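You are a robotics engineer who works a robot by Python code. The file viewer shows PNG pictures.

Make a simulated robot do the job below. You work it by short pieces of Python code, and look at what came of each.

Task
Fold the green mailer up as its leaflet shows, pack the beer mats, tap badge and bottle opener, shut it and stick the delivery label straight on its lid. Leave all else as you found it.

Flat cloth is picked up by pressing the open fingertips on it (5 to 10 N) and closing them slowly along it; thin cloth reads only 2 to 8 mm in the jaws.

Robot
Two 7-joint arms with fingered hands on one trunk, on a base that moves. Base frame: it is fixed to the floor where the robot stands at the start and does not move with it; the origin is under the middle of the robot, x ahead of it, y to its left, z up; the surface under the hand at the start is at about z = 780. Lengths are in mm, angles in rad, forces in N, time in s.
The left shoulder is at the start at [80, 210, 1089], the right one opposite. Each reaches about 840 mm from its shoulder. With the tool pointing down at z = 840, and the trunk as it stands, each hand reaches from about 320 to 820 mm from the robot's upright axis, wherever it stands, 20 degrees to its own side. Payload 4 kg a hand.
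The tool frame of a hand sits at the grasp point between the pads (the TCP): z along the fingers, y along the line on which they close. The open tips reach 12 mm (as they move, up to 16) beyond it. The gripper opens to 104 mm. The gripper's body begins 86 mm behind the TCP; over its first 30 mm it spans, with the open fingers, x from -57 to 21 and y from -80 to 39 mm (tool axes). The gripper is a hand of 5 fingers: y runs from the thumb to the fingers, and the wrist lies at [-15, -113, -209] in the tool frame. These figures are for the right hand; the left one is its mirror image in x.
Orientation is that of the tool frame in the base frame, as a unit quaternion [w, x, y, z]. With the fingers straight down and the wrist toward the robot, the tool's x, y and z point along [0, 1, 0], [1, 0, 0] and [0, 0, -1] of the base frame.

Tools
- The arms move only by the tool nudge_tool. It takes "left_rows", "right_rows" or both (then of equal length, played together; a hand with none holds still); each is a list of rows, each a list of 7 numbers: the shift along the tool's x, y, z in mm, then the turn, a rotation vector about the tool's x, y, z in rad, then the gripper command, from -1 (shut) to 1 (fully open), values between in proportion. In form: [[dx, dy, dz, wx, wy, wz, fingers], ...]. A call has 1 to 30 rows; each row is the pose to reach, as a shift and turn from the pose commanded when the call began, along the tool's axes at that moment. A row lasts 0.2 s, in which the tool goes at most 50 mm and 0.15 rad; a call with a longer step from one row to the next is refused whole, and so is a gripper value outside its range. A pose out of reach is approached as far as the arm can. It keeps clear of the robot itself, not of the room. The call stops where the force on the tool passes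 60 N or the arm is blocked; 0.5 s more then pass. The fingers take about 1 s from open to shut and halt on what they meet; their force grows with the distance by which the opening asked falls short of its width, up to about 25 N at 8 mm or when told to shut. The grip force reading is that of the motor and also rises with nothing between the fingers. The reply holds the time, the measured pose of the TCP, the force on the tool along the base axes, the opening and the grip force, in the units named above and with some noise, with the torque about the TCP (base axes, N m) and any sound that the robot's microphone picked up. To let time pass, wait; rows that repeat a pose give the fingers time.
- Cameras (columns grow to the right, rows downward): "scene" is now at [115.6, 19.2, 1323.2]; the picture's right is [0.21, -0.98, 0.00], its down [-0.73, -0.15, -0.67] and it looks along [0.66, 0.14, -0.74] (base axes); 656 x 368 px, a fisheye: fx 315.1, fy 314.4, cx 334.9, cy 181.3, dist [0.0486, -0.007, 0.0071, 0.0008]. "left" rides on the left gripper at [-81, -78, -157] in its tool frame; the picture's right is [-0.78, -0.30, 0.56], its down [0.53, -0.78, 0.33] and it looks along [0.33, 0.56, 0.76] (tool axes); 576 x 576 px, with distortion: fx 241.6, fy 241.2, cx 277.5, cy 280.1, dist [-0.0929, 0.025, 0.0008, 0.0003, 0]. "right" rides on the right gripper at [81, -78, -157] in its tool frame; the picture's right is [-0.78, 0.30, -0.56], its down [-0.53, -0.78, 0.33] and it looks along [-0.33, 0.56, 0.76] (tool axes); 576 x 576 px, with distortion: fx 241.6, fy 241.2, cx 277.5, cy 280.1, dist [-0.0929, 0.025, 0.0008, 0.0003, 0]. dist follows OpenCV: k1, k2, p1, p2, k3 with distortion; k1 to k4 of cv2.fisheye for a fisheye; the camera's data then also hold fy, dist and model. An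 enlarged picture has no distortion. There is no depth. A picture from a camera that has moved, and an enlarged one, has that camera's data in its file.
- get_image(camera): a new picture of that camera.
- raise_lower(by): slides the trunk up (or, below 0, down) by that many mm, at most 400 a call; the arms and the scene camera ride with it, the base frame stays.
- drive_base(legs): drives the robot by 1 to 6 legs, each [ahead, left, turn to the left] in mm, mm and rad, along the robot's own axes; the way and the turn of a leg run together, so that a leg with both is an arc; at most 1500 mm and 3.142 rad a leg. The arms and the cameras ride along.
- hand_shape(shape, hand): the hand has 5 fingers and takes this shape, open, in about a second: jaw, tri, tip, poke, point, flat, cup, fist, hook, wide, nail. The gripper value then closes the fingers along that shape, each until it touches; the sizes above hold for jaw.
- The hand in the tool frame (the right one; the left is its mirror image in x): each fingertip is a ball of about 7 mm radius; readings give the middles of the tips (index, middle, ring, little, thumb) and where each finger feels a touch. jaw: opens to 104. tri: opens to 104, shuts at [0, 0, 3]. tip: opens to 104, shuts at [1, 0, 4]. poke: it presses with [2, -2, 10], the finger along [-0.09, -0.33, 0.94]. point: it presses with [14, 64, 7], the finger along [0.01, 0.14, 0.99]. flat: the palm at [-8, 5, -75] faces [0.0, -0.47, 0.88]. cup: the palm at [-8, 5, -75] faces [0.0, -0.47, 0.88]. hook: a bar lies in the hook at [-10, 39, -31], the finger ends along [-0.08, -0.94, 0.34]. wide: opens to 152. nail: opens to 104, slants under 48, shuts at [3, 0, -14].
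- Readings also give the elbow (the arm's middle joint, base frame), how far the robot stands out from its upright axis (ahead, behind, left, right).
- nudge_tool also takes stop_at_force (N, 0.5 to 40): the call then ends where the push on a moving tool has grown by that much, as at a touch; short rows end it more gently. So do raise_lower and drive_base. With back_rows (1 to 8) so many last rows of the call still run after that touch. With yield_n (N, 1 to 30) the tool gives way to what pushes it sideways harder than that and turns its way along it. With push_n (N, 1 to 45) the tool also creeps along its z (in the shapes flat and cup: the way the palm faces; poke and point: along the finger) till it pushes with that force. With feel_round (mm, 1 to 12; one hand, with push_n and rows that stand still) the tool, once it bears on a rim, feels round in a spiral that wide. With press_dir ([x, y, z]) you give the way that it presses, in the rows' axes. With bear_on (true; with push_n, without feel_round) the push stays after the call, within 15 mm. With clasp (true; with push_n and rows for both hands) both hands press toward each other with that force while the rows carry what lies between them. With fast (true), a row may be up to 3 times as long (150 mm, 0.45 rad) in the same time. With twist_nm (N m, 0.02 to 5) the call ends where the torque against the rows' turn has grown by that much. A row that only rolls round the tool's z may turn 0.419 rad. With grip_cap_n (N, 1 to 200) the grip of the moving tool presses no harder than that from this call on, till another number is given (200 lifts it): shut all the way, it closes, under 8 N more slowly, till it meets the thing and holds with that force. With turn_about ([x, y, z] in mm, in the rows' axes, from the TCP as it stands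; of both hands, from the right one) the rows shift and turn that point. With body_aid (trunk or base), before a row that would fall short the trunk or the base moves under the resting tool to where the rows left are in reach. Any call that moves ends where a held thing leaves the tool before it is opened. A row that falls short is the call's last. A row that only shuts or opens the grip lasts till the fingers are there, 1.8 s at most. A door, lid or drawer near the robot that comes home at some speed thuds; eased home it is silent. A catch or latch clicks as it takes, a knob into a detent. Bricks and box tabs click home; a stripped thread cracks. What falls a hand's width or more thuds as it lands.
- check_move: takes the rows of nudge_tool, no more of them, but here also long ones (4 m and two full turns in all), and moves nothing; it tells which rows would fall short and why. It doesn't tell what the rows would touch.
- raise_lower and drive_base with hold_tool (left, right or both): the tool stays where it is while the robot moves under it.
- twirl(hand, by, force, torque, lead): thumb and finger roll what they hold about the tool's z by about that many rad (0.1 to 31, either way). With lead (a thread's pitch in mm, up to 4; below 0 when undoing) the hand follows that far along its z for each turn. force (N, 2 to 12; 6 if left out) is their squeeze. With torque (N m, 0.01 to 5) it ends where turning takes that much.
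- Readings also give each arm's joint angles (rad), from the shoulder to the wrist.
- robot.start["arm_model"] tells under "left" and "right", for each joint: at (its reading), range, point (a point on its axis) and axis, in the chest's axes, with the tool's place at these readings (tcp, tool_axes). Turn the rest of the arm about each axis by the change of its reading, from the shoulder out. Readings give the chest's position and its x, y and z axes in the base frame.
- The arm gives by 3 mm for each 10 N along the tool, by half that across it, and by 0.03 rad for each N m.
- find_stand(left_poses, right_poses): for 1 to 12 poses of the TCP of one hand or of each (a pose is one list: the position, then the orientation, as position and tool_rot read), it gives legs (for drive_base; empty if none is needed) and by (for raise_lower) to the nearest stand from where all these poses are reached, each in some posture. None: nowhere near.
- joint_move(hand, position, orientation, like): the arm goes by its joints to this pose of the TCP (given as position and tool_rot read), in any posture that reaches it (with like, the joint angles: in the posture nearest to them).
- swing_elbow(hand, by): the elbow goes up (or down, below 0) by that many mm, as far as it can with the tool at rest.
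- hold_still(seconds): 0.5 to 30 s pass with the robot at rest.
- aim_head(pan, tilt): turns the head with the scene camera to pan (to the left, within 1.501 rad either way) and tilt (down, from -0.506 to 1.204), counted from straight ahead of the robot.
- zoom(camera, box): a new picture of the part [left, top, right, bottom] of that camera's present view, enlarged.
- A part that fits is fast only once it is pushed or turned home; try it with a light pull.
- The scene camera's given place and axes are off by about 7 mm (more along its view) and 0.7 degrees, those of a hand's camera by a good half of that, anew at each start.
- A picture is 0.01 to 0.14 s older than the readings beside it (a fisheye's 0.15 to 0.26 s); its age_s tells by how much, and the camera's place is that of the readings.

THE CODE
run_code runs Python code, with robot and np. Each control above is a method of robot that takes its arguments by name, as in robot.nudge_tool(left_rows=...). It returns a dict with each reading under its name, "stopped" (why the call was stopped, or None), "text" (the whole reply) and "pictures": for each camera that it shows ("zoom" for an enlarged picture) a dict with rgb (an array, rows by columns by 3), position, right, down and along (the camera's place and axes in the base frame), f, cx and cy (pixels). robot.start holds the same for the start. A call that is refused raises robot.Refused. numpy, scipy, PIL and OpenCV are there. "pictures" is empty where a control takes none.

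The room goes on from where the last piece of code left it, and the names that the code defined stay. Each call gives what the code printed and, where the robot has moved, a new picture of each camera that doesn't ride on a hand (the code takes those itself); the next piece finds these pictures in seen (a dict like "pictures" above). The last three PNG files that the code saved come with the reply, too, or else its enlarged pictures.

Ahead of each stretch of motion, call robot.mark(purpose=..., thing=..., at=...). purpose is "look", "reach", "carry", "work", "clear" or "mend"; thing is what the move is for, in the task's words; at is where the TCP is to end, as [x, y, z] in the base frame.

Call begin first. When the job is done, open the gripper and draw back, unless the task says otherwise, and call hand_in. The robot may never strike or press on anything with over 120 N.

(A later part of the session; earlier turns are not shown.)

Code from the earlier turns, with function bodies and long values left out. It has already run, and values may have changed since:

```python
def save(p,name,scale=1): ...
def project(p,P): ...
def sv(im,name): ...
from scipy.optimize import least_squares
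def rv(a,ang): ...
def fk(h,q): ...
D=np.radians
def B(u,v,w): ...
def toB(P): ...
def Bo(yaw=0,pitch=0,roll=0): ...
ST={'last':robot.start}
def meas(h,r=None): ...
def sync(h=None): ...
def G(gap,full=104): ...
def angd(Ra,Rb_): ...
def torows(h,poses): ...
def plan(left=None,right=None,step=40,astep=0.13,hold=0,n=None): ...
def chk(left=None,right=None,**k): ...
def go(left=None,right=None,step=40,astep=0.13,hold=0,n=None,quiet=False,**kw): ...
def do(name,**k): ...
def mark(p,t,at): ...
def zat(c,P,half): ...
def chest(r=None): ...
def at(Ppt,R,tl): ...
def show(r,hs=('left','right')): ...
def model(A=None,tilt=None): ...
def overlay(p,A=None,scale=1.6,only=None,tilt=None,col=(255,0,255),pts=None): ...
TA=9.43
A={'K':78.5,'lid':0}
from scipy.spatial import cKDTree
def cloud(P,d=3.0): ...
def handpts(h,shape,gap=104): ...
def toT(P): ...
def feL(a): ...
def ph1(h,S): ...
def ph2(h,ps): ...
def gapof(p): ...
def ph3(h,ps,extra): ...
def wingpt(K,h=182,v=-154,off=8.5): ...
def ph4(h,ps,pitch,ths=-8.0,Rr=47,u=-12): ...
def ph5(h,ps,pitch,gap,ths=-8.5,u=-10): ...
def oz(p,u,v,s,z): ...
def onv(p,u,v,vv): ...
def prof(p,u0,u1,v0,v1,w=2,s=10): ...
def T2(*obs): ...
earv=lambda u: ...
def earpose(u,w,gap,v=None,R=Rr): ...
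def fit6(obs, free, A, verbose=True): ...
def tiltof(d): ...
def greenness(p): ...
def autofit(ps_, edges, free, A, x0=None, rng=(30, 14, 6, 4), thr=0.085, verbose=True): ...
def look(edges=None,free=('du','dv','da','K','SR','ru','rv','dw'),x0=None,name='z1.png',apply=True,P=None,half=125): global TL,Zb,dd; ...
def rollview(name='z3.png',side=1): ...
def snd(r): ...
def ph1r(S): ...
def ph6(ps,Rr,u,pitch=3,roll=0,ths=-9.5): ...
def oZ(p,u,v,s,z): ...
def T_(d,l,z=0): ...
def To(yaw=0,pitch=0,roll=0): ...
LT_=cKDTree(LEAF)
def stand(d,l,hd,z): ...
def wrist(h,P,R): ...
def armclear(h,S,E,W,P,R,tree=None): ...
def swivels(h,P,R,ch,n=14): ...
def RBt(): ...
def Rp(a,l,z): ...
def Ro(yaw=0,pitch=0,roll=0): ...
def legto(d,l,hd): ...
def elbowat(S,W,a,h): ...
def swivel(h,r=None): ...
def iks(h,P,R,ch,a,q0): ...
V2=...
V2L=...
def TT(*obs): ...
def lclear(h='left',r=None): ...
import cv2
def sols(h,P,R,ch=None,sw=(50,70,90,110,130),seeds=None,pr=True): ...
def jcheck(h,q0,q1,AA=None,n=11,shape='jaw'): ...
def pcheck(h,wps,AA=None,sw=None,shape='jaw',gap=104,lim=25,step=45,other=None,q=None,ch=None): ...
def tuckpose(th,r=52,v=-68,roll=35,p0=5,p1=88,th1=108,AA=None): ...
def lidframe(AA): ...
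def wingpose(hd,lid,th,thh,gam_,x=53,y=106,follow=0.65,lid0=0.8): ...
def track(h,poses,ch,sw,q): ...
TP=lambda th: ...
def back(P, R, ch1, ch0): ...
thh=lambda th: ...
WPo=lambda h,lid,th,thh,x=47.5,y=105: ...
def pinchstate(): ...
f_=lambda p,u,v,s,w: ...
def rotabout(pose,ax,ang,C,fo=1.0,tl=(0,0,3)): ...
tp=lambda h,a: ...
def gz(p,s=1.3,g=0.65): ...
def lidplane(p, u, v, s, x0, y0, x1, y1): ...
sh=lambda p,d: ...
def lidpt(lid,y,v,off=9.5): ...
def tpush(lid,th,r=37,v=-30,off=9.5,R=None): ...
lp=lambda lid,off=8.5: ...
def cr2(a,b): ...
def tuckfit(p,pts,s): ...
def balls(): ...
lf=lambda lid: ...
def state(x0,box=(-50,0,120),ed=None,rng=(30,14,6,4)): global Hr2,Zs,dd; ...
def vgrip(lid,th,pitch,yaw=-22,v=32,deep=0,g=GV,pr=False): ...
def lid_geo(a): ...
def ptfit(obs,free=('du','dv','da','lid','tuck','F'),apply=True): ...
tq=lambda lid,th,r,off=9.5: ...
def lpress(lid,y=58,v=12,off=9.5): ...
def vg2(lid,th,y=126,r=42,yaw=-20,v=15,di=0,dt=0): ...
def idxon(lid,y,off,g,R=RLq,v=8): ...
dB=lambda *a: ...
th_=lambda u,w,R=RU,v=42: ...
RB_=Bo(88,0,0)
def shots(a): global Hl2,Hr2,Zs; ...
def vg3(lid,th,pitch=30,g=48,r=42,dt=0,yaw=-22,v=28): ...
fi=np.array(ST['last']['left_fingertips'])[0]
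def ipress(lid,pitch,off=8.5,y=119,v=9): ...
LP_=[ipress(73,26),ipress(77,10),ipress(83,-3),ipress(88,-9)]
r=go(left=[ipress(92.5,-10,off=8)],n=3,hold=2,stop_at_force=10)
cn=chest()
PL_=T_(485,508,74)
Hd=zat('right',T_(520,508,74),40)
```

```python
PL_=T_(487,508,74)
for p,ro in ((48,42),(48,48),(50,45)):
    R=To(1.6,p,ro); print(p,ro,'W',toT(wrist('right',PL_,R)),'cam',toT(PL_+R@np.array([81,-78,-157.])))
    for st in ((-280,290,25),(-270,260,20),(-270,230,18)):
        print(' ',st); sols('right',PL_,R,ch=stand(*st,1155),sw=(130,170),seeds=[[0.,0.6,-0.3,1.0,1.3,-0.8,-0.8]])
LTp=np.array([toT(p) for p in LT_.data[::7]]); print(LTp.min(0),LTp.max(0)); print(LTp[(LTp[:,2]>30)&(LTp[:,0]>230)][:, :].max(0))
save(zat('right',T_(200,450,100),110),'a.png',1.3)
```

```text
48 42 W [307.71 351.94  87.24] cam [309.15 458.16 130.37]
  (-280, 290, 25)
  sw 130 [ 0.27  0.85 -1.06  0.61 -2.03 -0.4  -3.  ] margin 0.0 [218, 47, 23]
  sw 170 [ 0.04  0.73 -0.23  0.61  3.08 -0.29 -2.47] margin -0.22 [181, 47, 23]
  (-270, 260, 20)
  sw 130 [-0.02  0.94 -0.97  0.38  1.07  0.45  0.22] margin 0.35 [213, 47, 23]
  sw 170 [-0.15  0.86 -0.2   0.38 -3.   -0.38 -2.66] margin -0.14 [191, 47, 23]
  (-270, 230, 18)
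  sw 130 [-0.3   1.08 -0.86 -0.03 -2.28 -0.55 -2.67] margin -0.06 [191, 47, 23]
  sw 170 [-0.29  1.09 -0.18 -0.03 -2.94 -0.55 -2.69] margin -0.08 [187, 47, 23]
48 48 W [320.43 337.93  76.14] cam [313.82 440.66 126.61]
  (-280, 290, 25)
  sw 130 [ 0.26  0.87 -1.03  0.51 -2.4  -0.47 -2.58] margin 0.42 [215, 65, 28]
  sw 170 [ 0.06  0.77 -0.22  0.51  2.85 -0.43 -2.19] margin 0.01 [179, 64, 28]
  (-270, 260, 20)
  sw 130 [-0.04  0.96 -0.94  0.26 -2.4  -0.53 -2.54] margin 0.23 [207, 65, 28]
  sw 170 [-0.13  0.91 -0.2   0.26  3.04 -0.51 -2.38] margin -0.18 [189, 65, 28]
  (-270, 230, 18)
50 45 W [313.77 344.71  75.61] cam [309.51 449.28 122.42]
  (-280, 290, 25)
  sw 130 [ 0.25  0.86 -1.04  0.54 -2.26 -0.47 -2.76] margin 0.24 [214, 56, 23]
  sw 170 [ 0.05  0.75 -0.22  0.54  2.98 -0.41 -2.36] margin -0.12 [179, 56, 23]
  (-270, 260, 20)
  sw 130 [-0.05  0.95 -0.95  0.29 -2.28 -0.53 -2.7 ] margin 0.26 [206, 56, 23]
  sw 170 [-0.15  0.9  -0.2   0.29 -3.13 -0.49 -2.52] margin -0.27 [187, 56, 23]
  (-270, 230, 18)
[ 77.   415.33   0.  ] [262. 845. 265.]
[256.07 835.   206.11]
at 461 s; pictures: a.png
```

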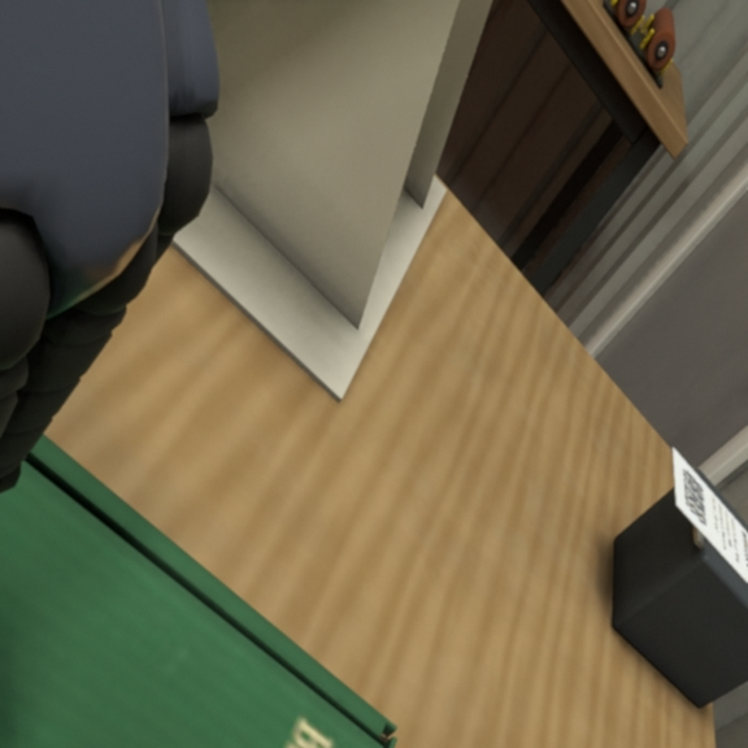

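```python
RP=To(1.6,48,42); S3=stand(-275,290,24,1155)
PRE=(T_(415,385,160),RP)
for nm,ch,P,R in (('pick',S3,PL_,RP),('pre',S3,*PRE),('place',stand(-340,0,0,1155),B(-42,-20,100),Bo(0,55,42)),('place hi',stand(-340,0,0,1155),B(-20,-20,170),Bo(0,48,42))):
    print(nm); sols('right',P,R,ch=ch,sw=(120,145,170),seeds=[[0.1,0.8,-0.6,0.7,0.8,0.4,0.3],[0.5,0.3,-0.8,1.8,0.0,0.5,1.0],[0.5,0.3,-0.8,1.8,2.3,-0.5,-1.5]])
pn=back(*PRE,S3,cn); print(toT(pn[0]),toB(pn[0]))
q1,e=iks('right',*pn,cn,140,np.array([0.3,0.7,-0.9,1.3,0.8,0.3,0.3])); print(q1,e)
RUp=(B(88,-15,175),RB_); q0,e=iks('right',*RUp,cn,155,np.array(ST['last']['right_joint angles'])); print(q0,e)
jcheck('right',q0,q1,shape='tip')
```

```text
pick
  sw 120 [ 0.28  0.9  -1.25  0.62  1.33  0.45  0.08] margin 0.59 [225, 47, 23]
  sw 145 [ 0.18  0.79 -0.77  0.62  0.76  0.34  0.25] margin 0.59 [208, 47, 23]
  sw 145 [ 0.18  0.79 -0.77  0.62 -2.38 -0.34 -2.89] margin 0.11 [208, 47, 23]
  sw 170 [ 0.02  0.73 -0.23  0.62 -0.03  0.29  0.65] margin 0.59 [182, 47, 23]
  sw 170 [ 0.02  0.73 -0.23  0.62  3.11 -0.29 -2.49] margin -0.25 [182, 47, 23]
pre
  sw 120 [ 1.01  0.86 -1.57  1.47  2.07  0.32 -0.74] margin 0.79 [369, 145, 63]
  sw 120 [ 1.01  0.86 -1.57  1.47 -1.07 -0.32  2.4 ] margin 0.6 [369, 145, 63]
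  sw 120 [-2.12 -0.86  1.57  1.47  2.07  0.32 -0.74] margin -0.26 [370, 145, 63]
  sw 145 [ 0.93  0.58 -1.18  1.47 -0.33 -0.11  1.31] margin 0.94 [343, 145, 63]
  sw 170 [ 0.48  0.36 -0.45  1.47  1.02 -0.26 -0.37] margin 1.1 [278, 145, 63]
  sw 170 [ 0.48  0.36 -0.45  1.47 -2.12  0.26  2.77] margin 0.23 [278, 145, 63]
place
  sw 120 [ 1.05  0.72 -2.04  1.61  1.43  0.57 -0.35] margin 0.53 [734, 538, 424]
  sw 145 [ 1.29  0.43 -1.94  1.61  0.83  0.29 -0.03] margin 0.58 [734, 538, 424]
  sw 145 [-1.85 -0.43  1.2   1.61  0.83  0.29 -0.03] margin 0.02 [734, 538, 424]
  sw 145 [ 1.29  0.43 -1.94  1.61 -2.31 -0.29  3.11] margin -0.11 [734, 538, 424]
  sw 170 [-1.36 -0.14  1.02  1.61 -0.67  0.26  1.2 ] margin 0.51 [718, 538, 424]
  sw 170 [ 1.78  0.14 -2.12  1.61 -0.67  0.26  1.2 ] margin 0.09 [718, 538, 424]
  sw 170 [ 1.78  0.14 -2.12  1.61  2.47 -0.26 -1.94] margin 0.09 [718, 538, 424]
place hi
  sw 120 [ 0.98  0.83 -1.82  1.8  -0.95 -0.43  2.21] margin 0.75 [734, 543, 423]
  sw 120 [ 0.98  0.83 -1.82  1.8   2.19  0.43 -0.93] margin 0.67 [734, 543, 423]
  sw 145 [ 1.06  0.5  -1.61  1.8  -0.36 -0.2   1.31] margin 0.77 [734, 543, 423]
  sw 145 [ 1.06  0.5  -1.61  1.8   2.79  0.2  -1.83] margin 0.07 [734, 543, 423]
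  sw 170 [ 0.86  0.16 -1.15  1.8   0.81 -0.3  -0.16] margin 0.77 [697, 543, 423]
  sw 170 [ 0.86  0.16 -1.15  1.8  -2.34  0.3   2.98] margin 0.02 [697, 543, 423]
[ 359.89 -197.04  162.1 ] [ 141.25 -190.67  162.1 ]
[ 0.97  0.63 -1.28  1.48  2.48  0.14 -1.42] 0
[-0.    1.29 -0.46  0.66  1.05 -1.6  -1.09] 1
0.0 [ 90. -17. 176.] z-axis [ 0.01 -0.   -1.  ] [600, 520, 384] 
0.1 [114. -21. 171.] z-axis [ 0.1   0.14 -0.98] [628, 544, 402] 
0.2 [133. -26. 171.] z-axis [ 0.19  0.27 -0.94] [654, 565, 417] 
0.3 [146. -34. 175.] z-axis [ 0.28  0.38 -0.88] [677, 584, 431] 
0.4 [155. -45. 181.] z-axis [ 0.36  0.48 -0.8 ] [694, 600, 448] 
0.5 [161. -60. 188.] z-axis [ 0.43  0.55 -0.72] [705, 614, 469] 
0.6 [163. -80. 194.] z-axis [ 0.5   0.59 -0.64] [712, 625, 496] 
0.7 [ 163. -105.  196.] z-axis [ 0.56  0.6  -0.57] [716, 632, 529] 
0.8 [ 160. -133.  193.] z-axis [ 0.62  0.59 -0.51] [717, 636, 550] 
0.9 [ 153. -162.  182.] z-axis [ 0.67  0.56 -0.49] [717, 635, 554] 
1.0 [ 140. -188.  163.] z-axis [ 0.69  0.53 -0.5 ] [717, 631, 557]
at 461 s; pictures: none, as the robot has not moved
```

```python
Pl,Rl=meas('left'); c,h=RBt()
LTRAV=(Rp(350,215,1075),Ro(-25,8)); print(toB(LTRAV[0]))
LW=[(Pl+dB(0,0,45),Rl,G(48)),(B(-110,90,215),Bo(-22,0),G(20)),LTRAV+(G(4),)]
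RW_=[(B(100,0,110),RB_,G(80)),(B(105,-40,170),Bo(75,8,6),G(66)),(B(125,-130,185),Bo(25,32,26),G(52)),pn+(G(42),)]
pcheck('right',RW_,shape='tip',gap=70,lim=20,sw=150)
chk(left=LW,right=RW_)
sols('left',T_(0,0,0)*0+S3[0]*[1,1,0]+S3[1]@np.array([350,215,0])+[0,0,1075],To(24-25,8),ch=S3,sw=(70,100,130),seeds=[[0.5,1.2,-1.7,1.9,0.3,-1.0,1.2]])
```

```text
[-197.97  201.56  295.  ]
[ 99.   1. 105.] [-0.04  1.25 -0.55  0.49  1.12 -1.43 -1.2 ] 1 [591, 495, 374] fa/lid 170 
[103. -21. 142.] [ 0.06  1.25 -0.55  0.6   1.19 -1.46 -1.07] 1 [618, 536, 402] fa/lid 190 
[106. -44. 171.] [ 0.16  1.22 -0.56  0.72  1.27 -1.46 -0.92] 1 [645, 576, 427] fa/lid 206 
[110. -63. 174.] [ 0.28  1.12 -0.59  0.88  1.33 -1.35 -0.8 ] 1 [674, 606, 451] fa/lid 210 
[114. -83. 177.] [ 0.39  1.03 -0.62  1.02  1.36 -1.23 -0.69] 0 [692, 631, 476] fa/lid 216 
[ 119. -102.  180.] [ 0.49  0.94 -0.66  1.14  1.38 -1.1  -0.58] 0 [704, 650, 504] fa/lid 220 
[ 123. -121.  184.] [ 0.58  0.86 -0.7   1.24  1.38 -0.96 -0.47] 0 [710, 664, 533] fa/lid 223 
[ 127. -139.  182.] [ 0.68  0.77 -0.77  1.34  1.34 -0.78 -0.38] 0 [714, 668, 561] fa/lid 216 
[ 132. -156.  175.] [ 0.77  0.67 -0.87  1.43  1.24 -0.56 -0.3 ] 0 [716, 662, 579] fa/lid 198 
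[ 137. -174.  169.] [ 0.84  0.58 -0.98  1.47  1.07 -0.32 -0.15] 0 [716, 650, 571] fa/lid 171 
[ 141. -191.  162.] [ 0.89  0.52 -1.08  1.48  0.18 -0.11  0.74] 0 [717, 633, 559] fa/lid 141 
every row is in reach
left fingertips at the last pose, as now bent (base frame): [[535.0, 299.0, 1075.0], [497.0, 319.0, 1121.0], [497.0, 336.0, 1129.0], [499.0, 347.0, 1134.0], [474.0, 316.0, 1067.0]]
right fingertips at the last pose, as now bent (base frame): [[922.0, -49.0, 977.0], [855.0, -76.0, 958.0], [852.0, -93.0, 953.0], [850.0, -106.0, 950.0], [856.0, -36.0, 902.0]]
  sw 70 [ 1.87  2.07 -1.12  2.32  2.11 -0.75  0.17] margin -0.0 [446, 412, 190]
  sw 100 [ 1.63  1.65 -0.98  2.32  1.78 -1.19  0.38] margin 0.24 [446, 412, 190]
  sw 130 [ 1.31  1.28 -0.73  2.32  1.56 -1.67  0.42] margin 0.25 [446, 412, 190]
at 461 s; pictures: scene
```

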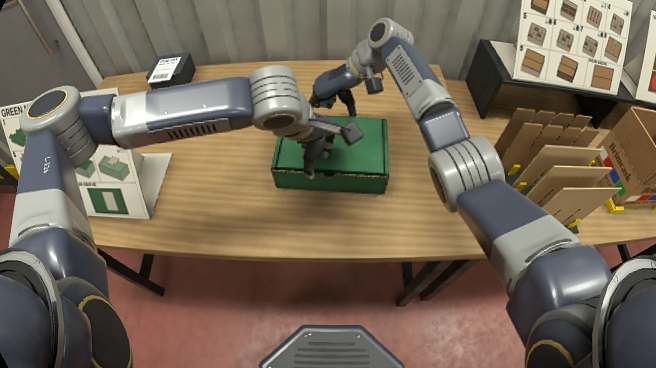

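```python
LTRAV=(Rp(380,230,1040),Ro(-25,8)); sync()
LW=[(Pl+dB(0,0,45),Rl,G(48)),(B(-110,100,200),Bo(-22,0),G(20)),LTRAV+(G(4),)]
RW_[-1]=(pn[0]+[0,0,8],pn[1],G(42))
mark('clear','green mailer',pn[0])
r=go(left=LW,right=RW_,step=40,astep=0.14,hold=1); print(snd(r),swivel('right'))
Zs=zat('scene',B(0,0,60),75); sv(overlay(Zs,A,1.5),'c.png'); sv(gz(Zs,1.5),'b.png')
Hr2=zat('right',B(0,0,70),200); Hl2=zat('left',B(0,0,60),90); sv(np.hstack([gz(Hl2,1.3),gz(Hr2,1.3)]),'a.png')
```

```text
t 464.2 stopped: 
  left B [-168.65  217.5   258.6 ] F_B [ 0.44  0.35 -0.7 ] T [0.0, 0.01, 0.01] gap 4.3 gf 0.0 elbow [ 166.  555. 1149.] q [ 1.59  1.57 -1.16  2.29  1.61 -1.12  0.31]
   touch None meanF None idx,thumb [-162.19  213.03  255.04] [-175.94  220.55  255.25] []
  right B [ 139.62 -188.96  169.  ] F_B [-0.7   0.08 -0.5 ] T [0.0, 0.05, 0.0] gap 42.1 gf 0.1 elbow [ 389. -144.  865.] q [ 0.05  0.34  0.12  1.5   1.01 -0.41 -0.53]
   touch None meanF None idx,thumb [ 160.45 -192.9   188.08] [ 123.37 -181.06  145.46] []
[] -177
at 464 s; pictures: scene, c.png, b.png, a.png
```

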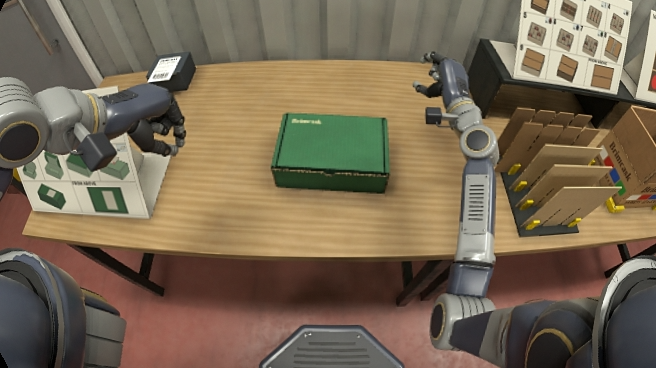

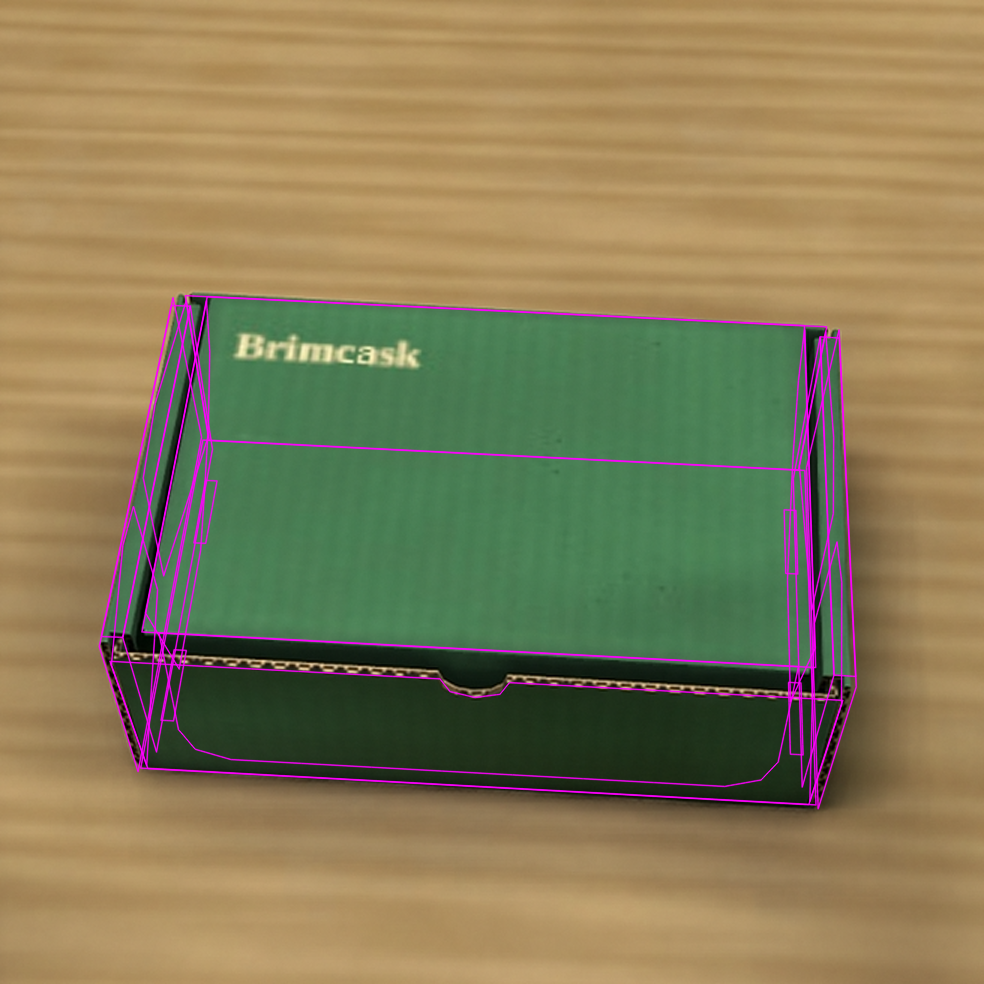

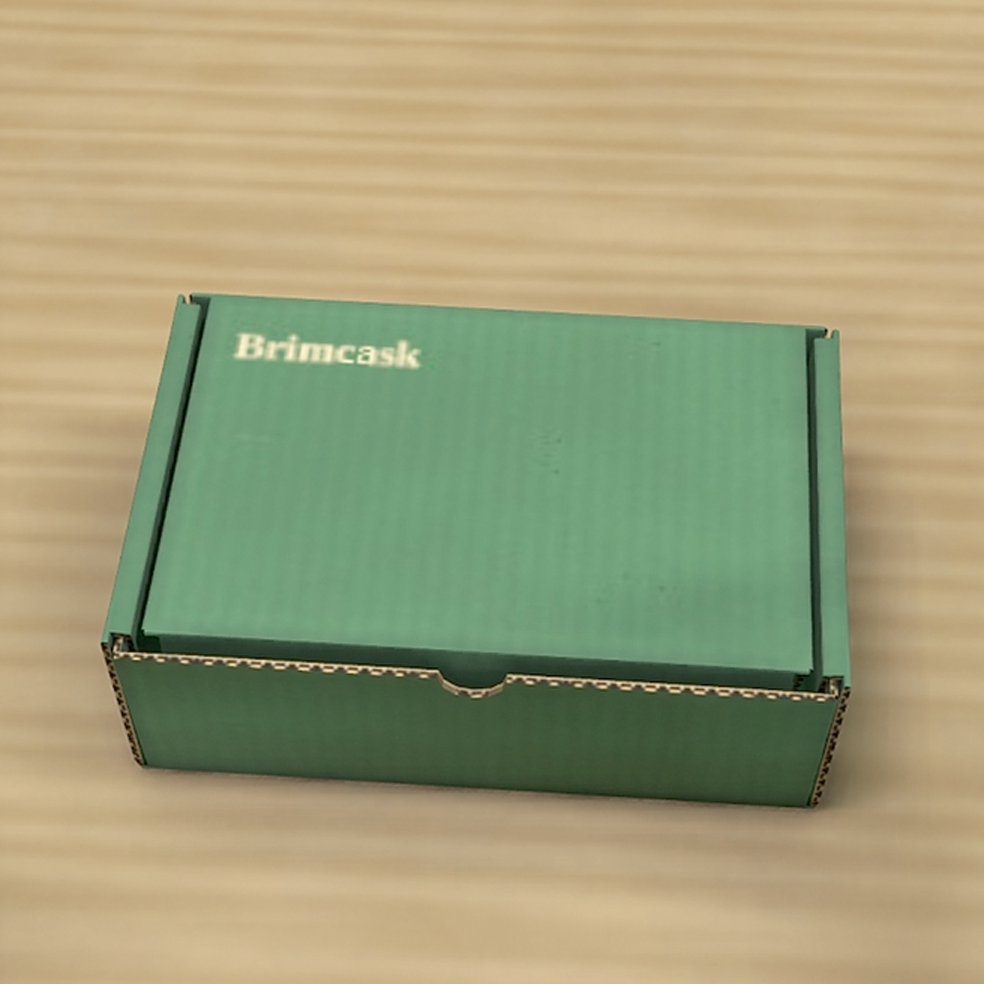

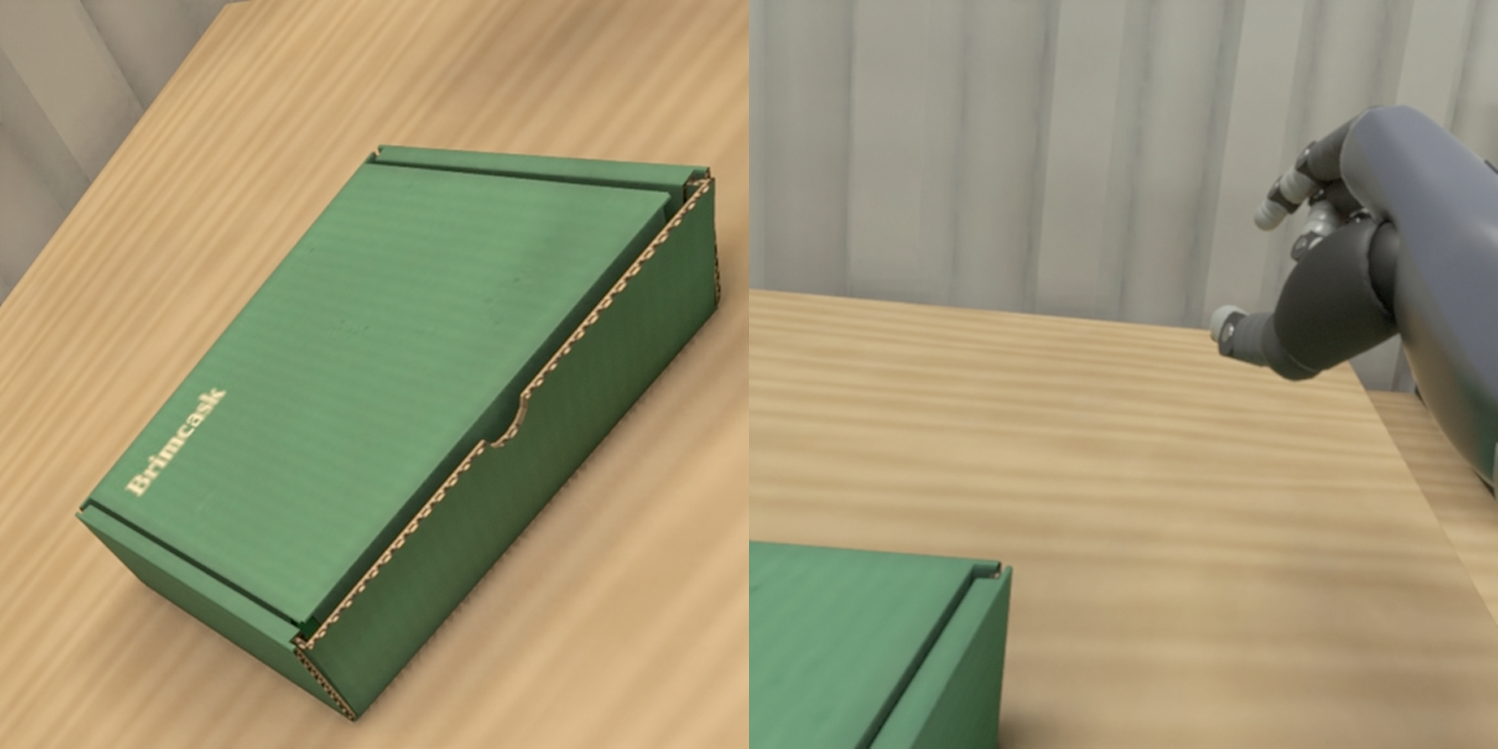

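```python
def sweep(leg,n=9,extra=None):
    c,h=RBt(); r=ST['last']; BT=cKDTree(np.vstack([cloud(P) for k,P in model(A).items() if k in('lid','s1L','s1R','F','K','SL','SR')])); ch=chest()
    for t in np.linspace(0,1,n):
        th=leg[2]*t; V=np.eye(2) if abs(th)<1e-6 else np.array([[np.sin(th),-(1-np.cos(th))],[1-np.cos(th),np.sin(th)]])/th
        dl=rv([0,0,1],h)@np.r_[V@(np.array(leg[:2])*t),0]; M=rv([0,0,1],th); c0=np.array([c[0],c[1],0]); X=lambda P: M@(P-c0)+c0+dl; o=[]
        for hd in ('left','right'):
            S=ch[1]@fk(hd,r[hd+'_joint angles'])[2][1]+ch[0]; P,R=meas(hd); a=(hd,X(S),X(np.array(r[hd+'_elbow'])),X(wrist(hd,P,R)),X(P),M@R)
            o.append((armclear(*a),armclear(*a,tree=BT),toT(a[2]).round(0)))
        print(round(t,2),toT(c0+dl)[:2].round(0),o)
leg=legto(-275,290,24); print(leg); sweep(leg)
```

```text
[93.35449532125646, 279.82046072117816, 0.42246356894170434]
0.0 [-308.   -1.] [([406, 297, 183], [437, 409, 196], array([-253.,  513.,  369.])), ([622, 622, 558], [250, 127, 68], array([-148., -213.,   85.]))]
0.12 [-298.   34.] [([410, 289, 134], [446, 432, 223], array([-269.,  550.,  369.])), ([574, 567, 497], [217, 78, 54], array([-126., -169.,   85.]))]
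0.25 [-289.   70.] [([411, 290, 98], [459, 460, 260], array([-288.,  587.,  369.])), ([525, 509, 435], [191, 42, 61], array([-106., -124.,   85.]))]
0.38 [-281.  106.] [([410, 298, 81], [476, 492, 303], array([-308.,  622.,  369.])), ([477, 450, 373], [175, 32, 58], array([-89., -78.,  85.]))]
0.5 [-276.  143.] [([409, 309, 90], [497, 526, 351], array([-330.,  657.,  369.])), ([428, 389, 311], [163, 29, 57], array([-74., -31.,  85.]))]
0.62 [-273.  180.] [([414, 323, 102], [521, 563, 402], array([-354.,  690.,  369.])), ([380, 327, 249], [153, 25, 57], array([-62.,  16.,  85.]))]
0.75 [-272.  216.] [([423, 338, 117], [547, 602, 453], array([-379.,  722.,  369.])), ([332, 266, 186], [146, 23, 57], array([-53.,  65.,  85.]))]
0.88 [-272.  253.] [([434, 356, 134], [576, 642, 506], array([-406.,  752.,  369.])), ([285, 204, 124], [142, 27, 67], array([-46., 113.,  85.]))]
1.0 [-275.  290.] [([447, 376, 153], [607, 684, 560], array([-435.,  781.,  369.])), ([240, 142, 61], [142, 57, 103], array([-41., 162.,  85.]))]
at 464 s; pictures: none, as the robot has not moved
```

```python
mark('reach','delivery label',PL_)
r=do('drive_base',legs=[leg]); print(r['stopped'],snd(r)); show(r,['right']); lclear('right')
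c,h=RBt(); print(toT(c),np.degrees(h)-TA)
Hd=zat('right',T_(510,508,74),60); Zd=zat('scene',T_(520,508,74),32); save(Hd,'a.png',1.4); save(Zd,'b.png',1.3)
for p,s in ((Hd,1.4),(Zd,1.3)): print([(project(p,T_(d,l,74))*s).round(0) for d,l in ((473,470),(473,547),(586,547),(586,470))])
```

```text
None []
t 466.6 stopped: 
  right B [163.74 397.65 168.8 ] F_B [ 0.84 -0.6   0.5 ] T [-0.04, -0.04, -0.03] gap 42.1 gf 0.1 elbow [434. 243. 864.] q [ 0.05  0.34  0.12  1.5   1.01 -0.41 -0.53]
   touch None meanF None idx,thumb [184.27 402.69 187.95] [145.77 398.12 145.19] []
right swivel -178 clear [240, 140, 59] T [414.2 389.2 168.8] chest z 1155.7
[-277.63  286.97 -780.  ] 24.31721413320549
[array([472., 511.]), array([140., 399.]), array([464., 251.]), array([723., 324.])]
[array([493., 593.]), array([204., 508.]), array([359., 268.]), array([631., 342.])]
at 467 s; pictures: scene, a.png, b.png
```

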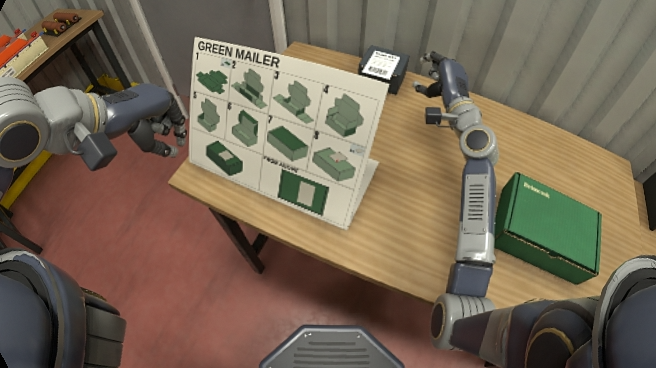

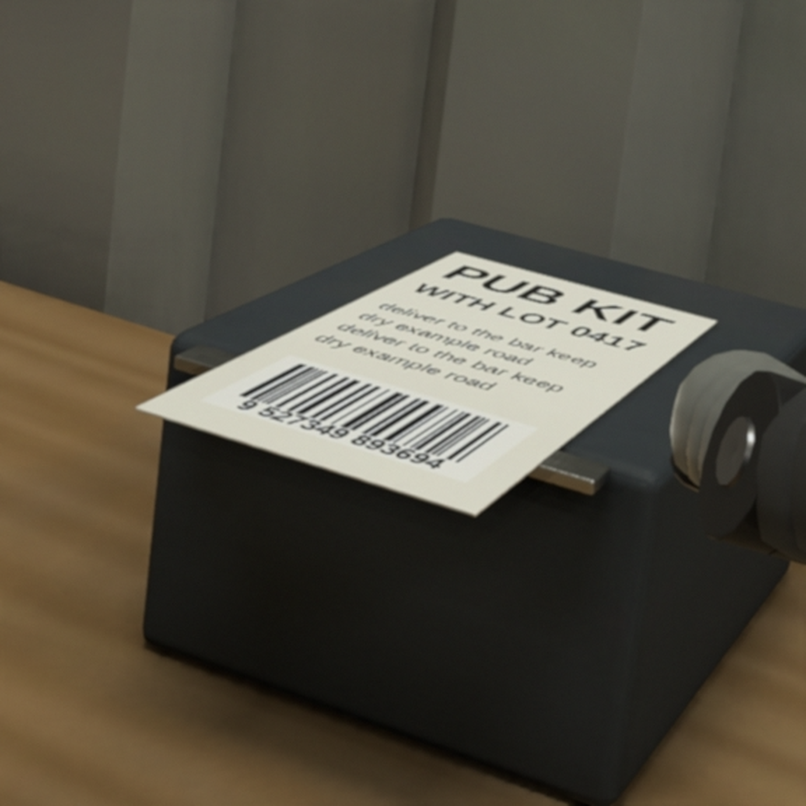

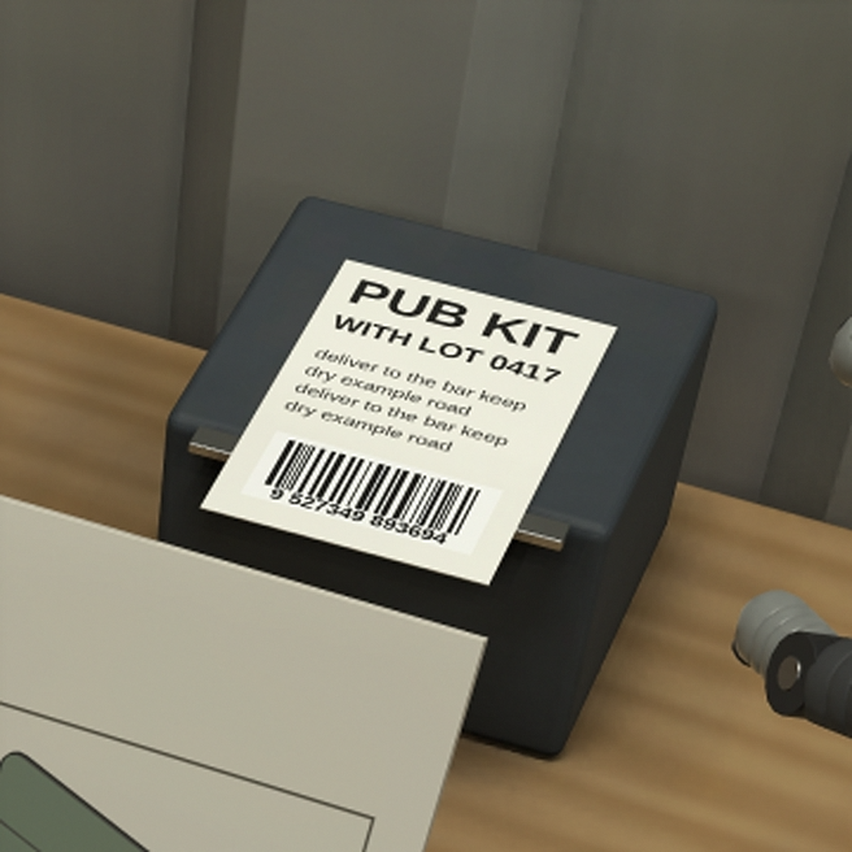

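```python
hp=[(475,515),(136,407),(455,251),(717,320)]; sp=[(490,584),(201,508),(346,260),(617,326)]; lp_=[(547,366),(428,121),(181,268),(266,510)]
for a_,b_,c_ in zip(hp,sp,lp_): print(TT((Hd,*a_,1.4),(Zd,*b_,1.3)),TT((Hd,*a_,1.4),(V2L['label'],*c_,1.2)),toT(oZ(Hd,*a_,1.4,854)).round(1))
print('blade',TT((Hd,596,485,1.4),(Zd,563,542,1.3)))
# size-constrained pose from the hand camera alone
def labelfit(obs,x0):
    def C(x):
        R=rv([0,0,1],D(x[3]+TA)); c=T_(x[0],x[1],x[2]); return [c+R@np.array(q) for q in ((0,-38.3,0),(0,38.3,0),(x[4],38.3,0),(x[4],-38.3,0))]
    def res(x): return np.concatenate([(project(p,c)-((np.array(q)+.5)/s-.5))*np.linalg.norm(np.array(p['position'])-c)/p['f'] for p,s,pts in obs for c,q in zip(C(x),pts)])
    o=least_squares(res,x0); print(o.x.round(1),np.abs(o.fun).max().round(2)); return o.x
labelfit([(Hd,1.4,hp)],[473,508,74,1.6,113]); labelfit([(Zd,1.3,sp)],[473,508,74,1.6,113]); LX=labelfit([(Hd,1.4,hp),(Zd,1.3,sp),(V2L['label'],1.2,lp_)],[473,508,74,1.6,113])
AP=[(T_(438,440,120),RP,G(42)),(T_(455,490,82),RP),(T_(465,505,74),RP),(PL_,RP)]
pcheck('right',AP,shape='tip',gap=42,sw=172,step=25); chk(right=AP)
```

```text
(array([480.5, 473. ,  69.6]), [0.8, 0.8]) (array([510.4, 523.5,  31.9]), [29.7, 29.7]) [472.1 468.8  74. ]
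(array([474.1, 548.4,  72.2]), [0.6, 0.6]) (array([439.1, 490.5, 113. ]), [22.3, 22.3]) [470.1 545.4  74. ]
(array([590.9, 552.5,  71.6]), [0.3, 0.3]) (array([541.2, 497.3, 111.6]), [25.0, 25.0]) [584.9 549.   74. ]
(array([598.9, 476.9,  69.1]), [0.2, 0.2]) (array([630.7, 522.8,  39.9]), [32.8, 32.8]) [587.6 472.4  74. ]
blade (array([509.1, 462.5,  66.2]), [0.5, 0.5])
[471.2 507.1  74.    1.8 115. ] 0.13
[478.9 510.9  70.5   2.  116. ] 0.33
[457.9 500.   92.3   4.2 109. ] 111.13
[170. 414. 154.] [ 0.35  0.38 -0.34  1.4   1.06 -0.23 -0.45] 0 [263, 130, 48] fa/lid 58 
[177. 429. 139.] [ 0.29  0.4  -0.31  1.32  1.23 -0.18 -0.62] 0 [255, 117, 40] fa/lid 61 
[183. 445. 124.] [ 0.23  0.43 -0.29  1.22  1.54 -0.13 -0.94] 0 [245, 101, 26] fa/lid 64 
[188. 462. 110.] [ 0.18  0.47 -0.27  1.13  2.03 -0.11 -1.44] 0 [235, 85, 10] fa/lid 70 
[193. 480.  97.] [ 0.12  0.51 -0.25  1.03  2.57 -0.13 -1.99] 0 [223, 68, -4] fa/lid 76 
[198. 498.  84.] [ 0.07  0.56 -0.22  0.91  2.92 -0.17 -2.34] 0 [210, 52, -8] fa/lid 84 
[208. 516.  74.] [ 0.02  0.63 -0.2   0.77  3.08 -0.23 -2.49] 0 [194, 39, 1] fa/lid 91 
[230. 520.  74.] [ 0.01  0.72 -0.18  0.62  3.03 -0.29 -2.45] 1 [180, 47, 23] fa/lid 93 
every row is in reach
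right fingertips at the last pose, as now bent (base frame): [[917.0, 678.0, 872.0], [880.0, 629.0, 870.0], [885.0, 612.0, 865.0], [889.0, 600.0, 862.0], [879.0, 670.0, 831.0]]
at 467 s; pictures: scene
```

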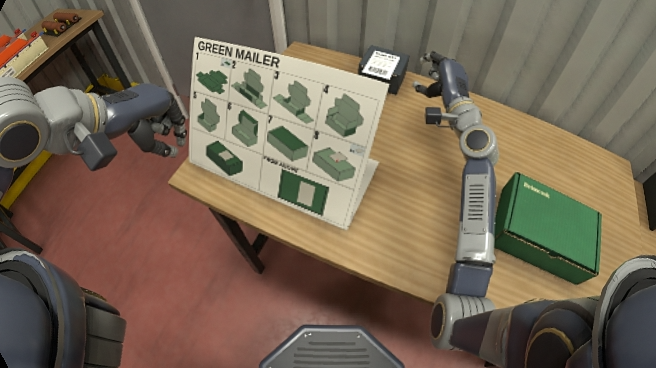

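```python
lp_=[(428,121),(547,366),(266,510),(181,268)]
labelfit([(V2L['label'],1.2,lp_)],[473,508,74,1.6,113]); LX=labelfit([(Hd,1.4,hp),(Zd,1.3,sp),(V2L['label'],1.2,lp_)],[473,508,74,1.6,113])
AP=[(T_(455,415,115),RP,G(42)),(T_(478,438,80),RP),(T_(484,470,74),RP),(PL_,RP)]
pcheck('right',AP,shape='tip',gap=42,sw=172,step=25); chk(right=AP)
nm,C,rad=handpts('right','tip',42); W=np.array([toT(p) for p in C@RP.T+PL_]); print([(n,w.round(0).tolist()) for n,w,r_ in zip(nm,W,rad) if w[0]+r_>497 and w[2]-r_<92])
for yaw in (0,): print(toT(np.array(robot.check_move(right_rows=torows('right',plan(right=AP)['right']))['right fingertips at the last pose, as now bent (base frame)'][0])) if 0 else '')
```

```text
[475.5 508.   70.8   1.8 115. ] 0.26
[473.9 508.7  73.5   1.8 114.9] 1.71
[177. 407. 151.] [ 0.36  0.39 -0.33  1.38  1.16 -0.24 -0.55] 0 [262, 139, 57] fa/lid 52 
[190. 416. 133.] [ 0.32  0.42 -0.3   1.27  1.44 -0.21 -0.83] 0 [255, 131, 56] fa/lid 50 
[203. 425. 115.] [ 0.28  0.47 -0.27  1.15  1.79 -0.2  -1.2 ] 0 [245, 124, 50] fa/lid 48 
[214. 437.  98.] [ 0.23  0.51 -0.25  1.03  2.15 -0.21 -1.57] 0 [235, 115, 42] fa/lid 51 
[225. 450.  80.] [ 0.19  0.57 -0.22  0.89  2.46 -0.26 -1.88] 0 [223, 107, 37] fa/lid 54 
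[228. 473.  76.] [ 0.12  0.62 -0.21  0.8   2.67 -0.26 -2.1 ] 0 [208, 87, 25] fa/lid 67 
[229. 496.  74.] [ 0.06  0.67 -0.19  0.71  2.86 -0.27 -2.28] 0 [193, 66, 21] fa/lid 80 
[230. 520.  74.] [ 0.01  0.72 -0.18  0.62  3.03 -0.29 -2.45] 1 [180, 47, 23] fa/lid 93 
every row is in reach
right fingertips at the last pose, as now bent (base frame): [[917.0, 678.0, 872.0], [880.0, 629.0, 870.0], [885.0, 612.0, 865.0], [889.0, 600.0, 862.0], [879.0, 670.0, 831.0]]
[('idx', [503.0, 513.0, 98.0]), ('idx', [504.0, 515.0, 95.0]), ('ring', [493.0, 461.0, 100.0]), ('ring', [495.0, 463.0, 98.0]), ('ring', [495.0, 463.0, 98.0]), ('ring', [492.0, 463.0, 95.0]), ('ring', [490.0, 463.0, 93.0]), ('lit', [487.0, 432.0, 100.0]), ('lit', [488.0, 435.0, 98.0]), ('lit', [490.0, 438.0, 96.0]), ('lit', [491.0, 441.0, 94.0]), ('lit', [493.0, 444.0, 92.0]), ('lit', [494.0, 447.0, 90.0]), ('lit', [494.0, 447.0, 90.0]), ('lit', [492.0, 447.0, 88.0]), ('lit', [489.0, 447.0, 86.0])]
at 467 s; pictures: scene
```

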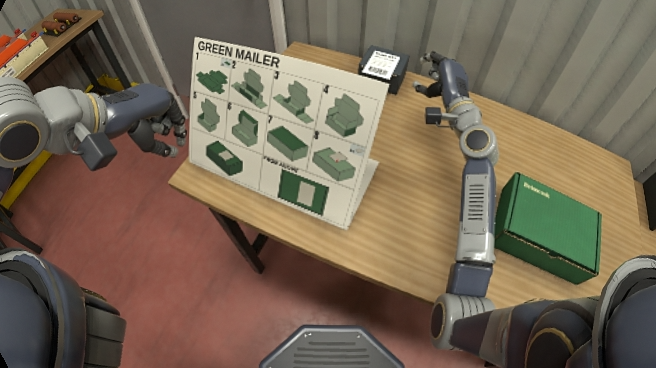

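```python
r=go(right=[(T_(455,412,115),RP,G(42)),(T_(480,436,76),RP)],step=30,hold=1); lclear('right')
Hd=zat('right',T_(500,490,72),95); save(Hd,'a.png',1.5); Zd=zat('scene',T_(500,490,74),36); save(Zd,'b.png',1.3)
print([(project(Hd,T_(d,l,72))*1.5).round(0) for d,l in ((476,470),(473.5,546.5),(588.5,550),(591,473.5))], toT(Hd['position']))
```

```text
t 468.2 stopped: 
  right B [227.4  446.33  75.3 ] F_B [ 0.81  0.92 -0.1 ] T [-0.03, 0.0, 0.0] gap 42.1 gf 0.1 elbow [475. 290. 891.] q [-0.06  0.56  0.27  0.89  1.93 -0.37 -1.63]
   touch None meanF None idx,thumb [247.93 451.36  94.45] [209.46 446.76  51.66] []
right swivel -170 clear [190, 110, 40] T [480.4 434.4  75.3] chest z 1153.0
[array([474., 470.]), array([146., 389.]), array([428., 337.]), array([656., 386.])] [301.05 380.07 131.72]
at 468 s; pictures: scene, a.png, b.png
```

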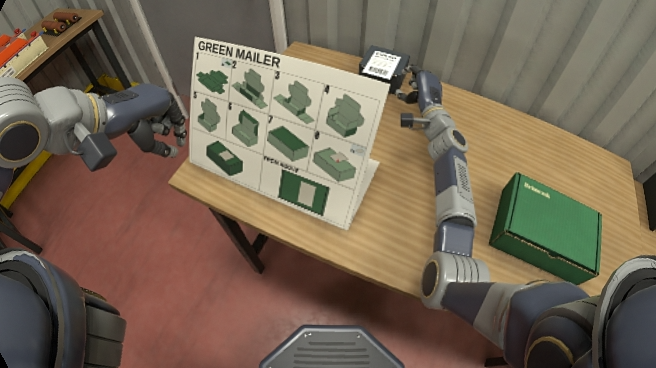

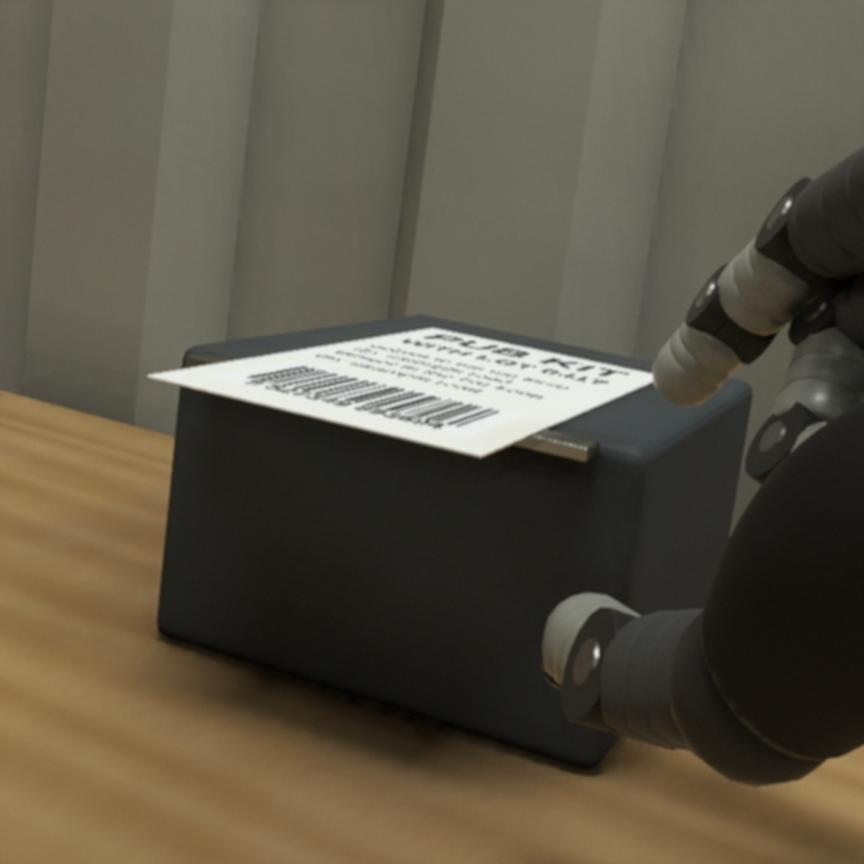

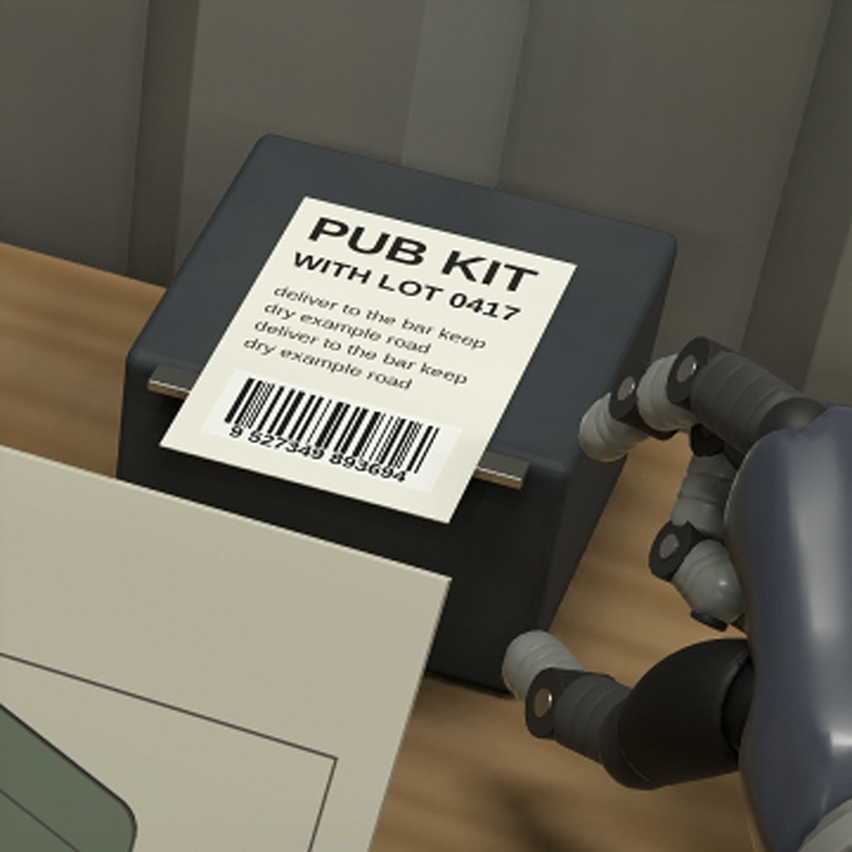

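```python
P,R=meas('right'); f=np.array(ST['last']['right_fingertips']); I,T=P+R@f[0],P+R@f[4]
print(toT(I),toT(T)); print(project(Hd,I)*1.5,project(Hd,T)*1.5,project(Zd,I)*1.3,project(Zd,T)*1.3)
print(TT((Hd,684,375,1.5),(Zd,604,436,1.3)),TT((Hd,578,628,1.5),(Zd,528,657,1.3)))
for a_,b_ in (((480,458),(449,523)),((147,376),(160,445)),((430,328),(305,197)),((585,456),(521,484))): print(TT((Hd,*a_,1.5),(Zd,*b_,1.3)))
labelfit([(Hd,1.5,[(480,458),(147,376),(430,328),(660,374)])],[473,508,74,1.6,113])
```

```text
[501.13 438.27  94.45] [462.47 435.77  51.66]
[688.16 373.49] [594.3  646.29] [618.01 429.23] [546.05 667.22]
(array([498.4, 439.6,  94.2]), [1.3, 1.3]) (array([463.2, 440.3,  53.2]), [0.8, 0.8])
(array([476. , 469.5,  74.4]), [0.4, 0.4])
(array([472.4, 545.6,  75.1]), [0.2, 0.2])
(array([587. , 549.1,  75.2]), [0.2, 0.2])
(array([500.9, 458.3,  72.3]), [0.6, 0.6])
[473.6 506.9  75.2   2.4 117.3] 0.36
at 468 s; pictures: none, as the robot has not moved
```

```python
PL_=at(T_(486.5,507.5,74.5),RP,(1,-0.5,3)); print(toT(PL_))
mark('reach','delivery label',PL_)
r=go(right=[(T_(484,468,76),RP,G(42)),(PL_,RP,G(36))],step=22,hold=1); lclear('right')
Hd=zat('right',T_(500,500,72),95); Zd=zat('scene',T_(500,500,74),36); sv(np.hstack([gz(Hd,1.2,0.9),cv2.resize(gz(Zd,1,0.9),(691,691))]),'a.png'); print(toT(meas('right')[0]),np.degrees(angd(meas('right')[1],RP)))
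```

```text
[485.75 504.73  75.92]
t 470.2 stopped: 
  right B [229.1  515.16  74.8 ] F_B [-0.12 -1.09  0.5 ] T [0.03, -0.01, 0.01] gap 34.5 gf 0.1 elbow [481. 339. 917.] q [-0.23  0.72  0.48  0.68  2.08 -0.36 -1.96]
   touch None meanF None idx,thumb [247.83 519.85  91.68] [213.57 515.79  54.23] []
right swivel -159 clear [149, 47, 22] T [485.8 503.   74.8] chest z 1153.0
[485.78 503.01  74.8 ] 0.19225161423861312
at 470 s; pictures: scene, a.png
```

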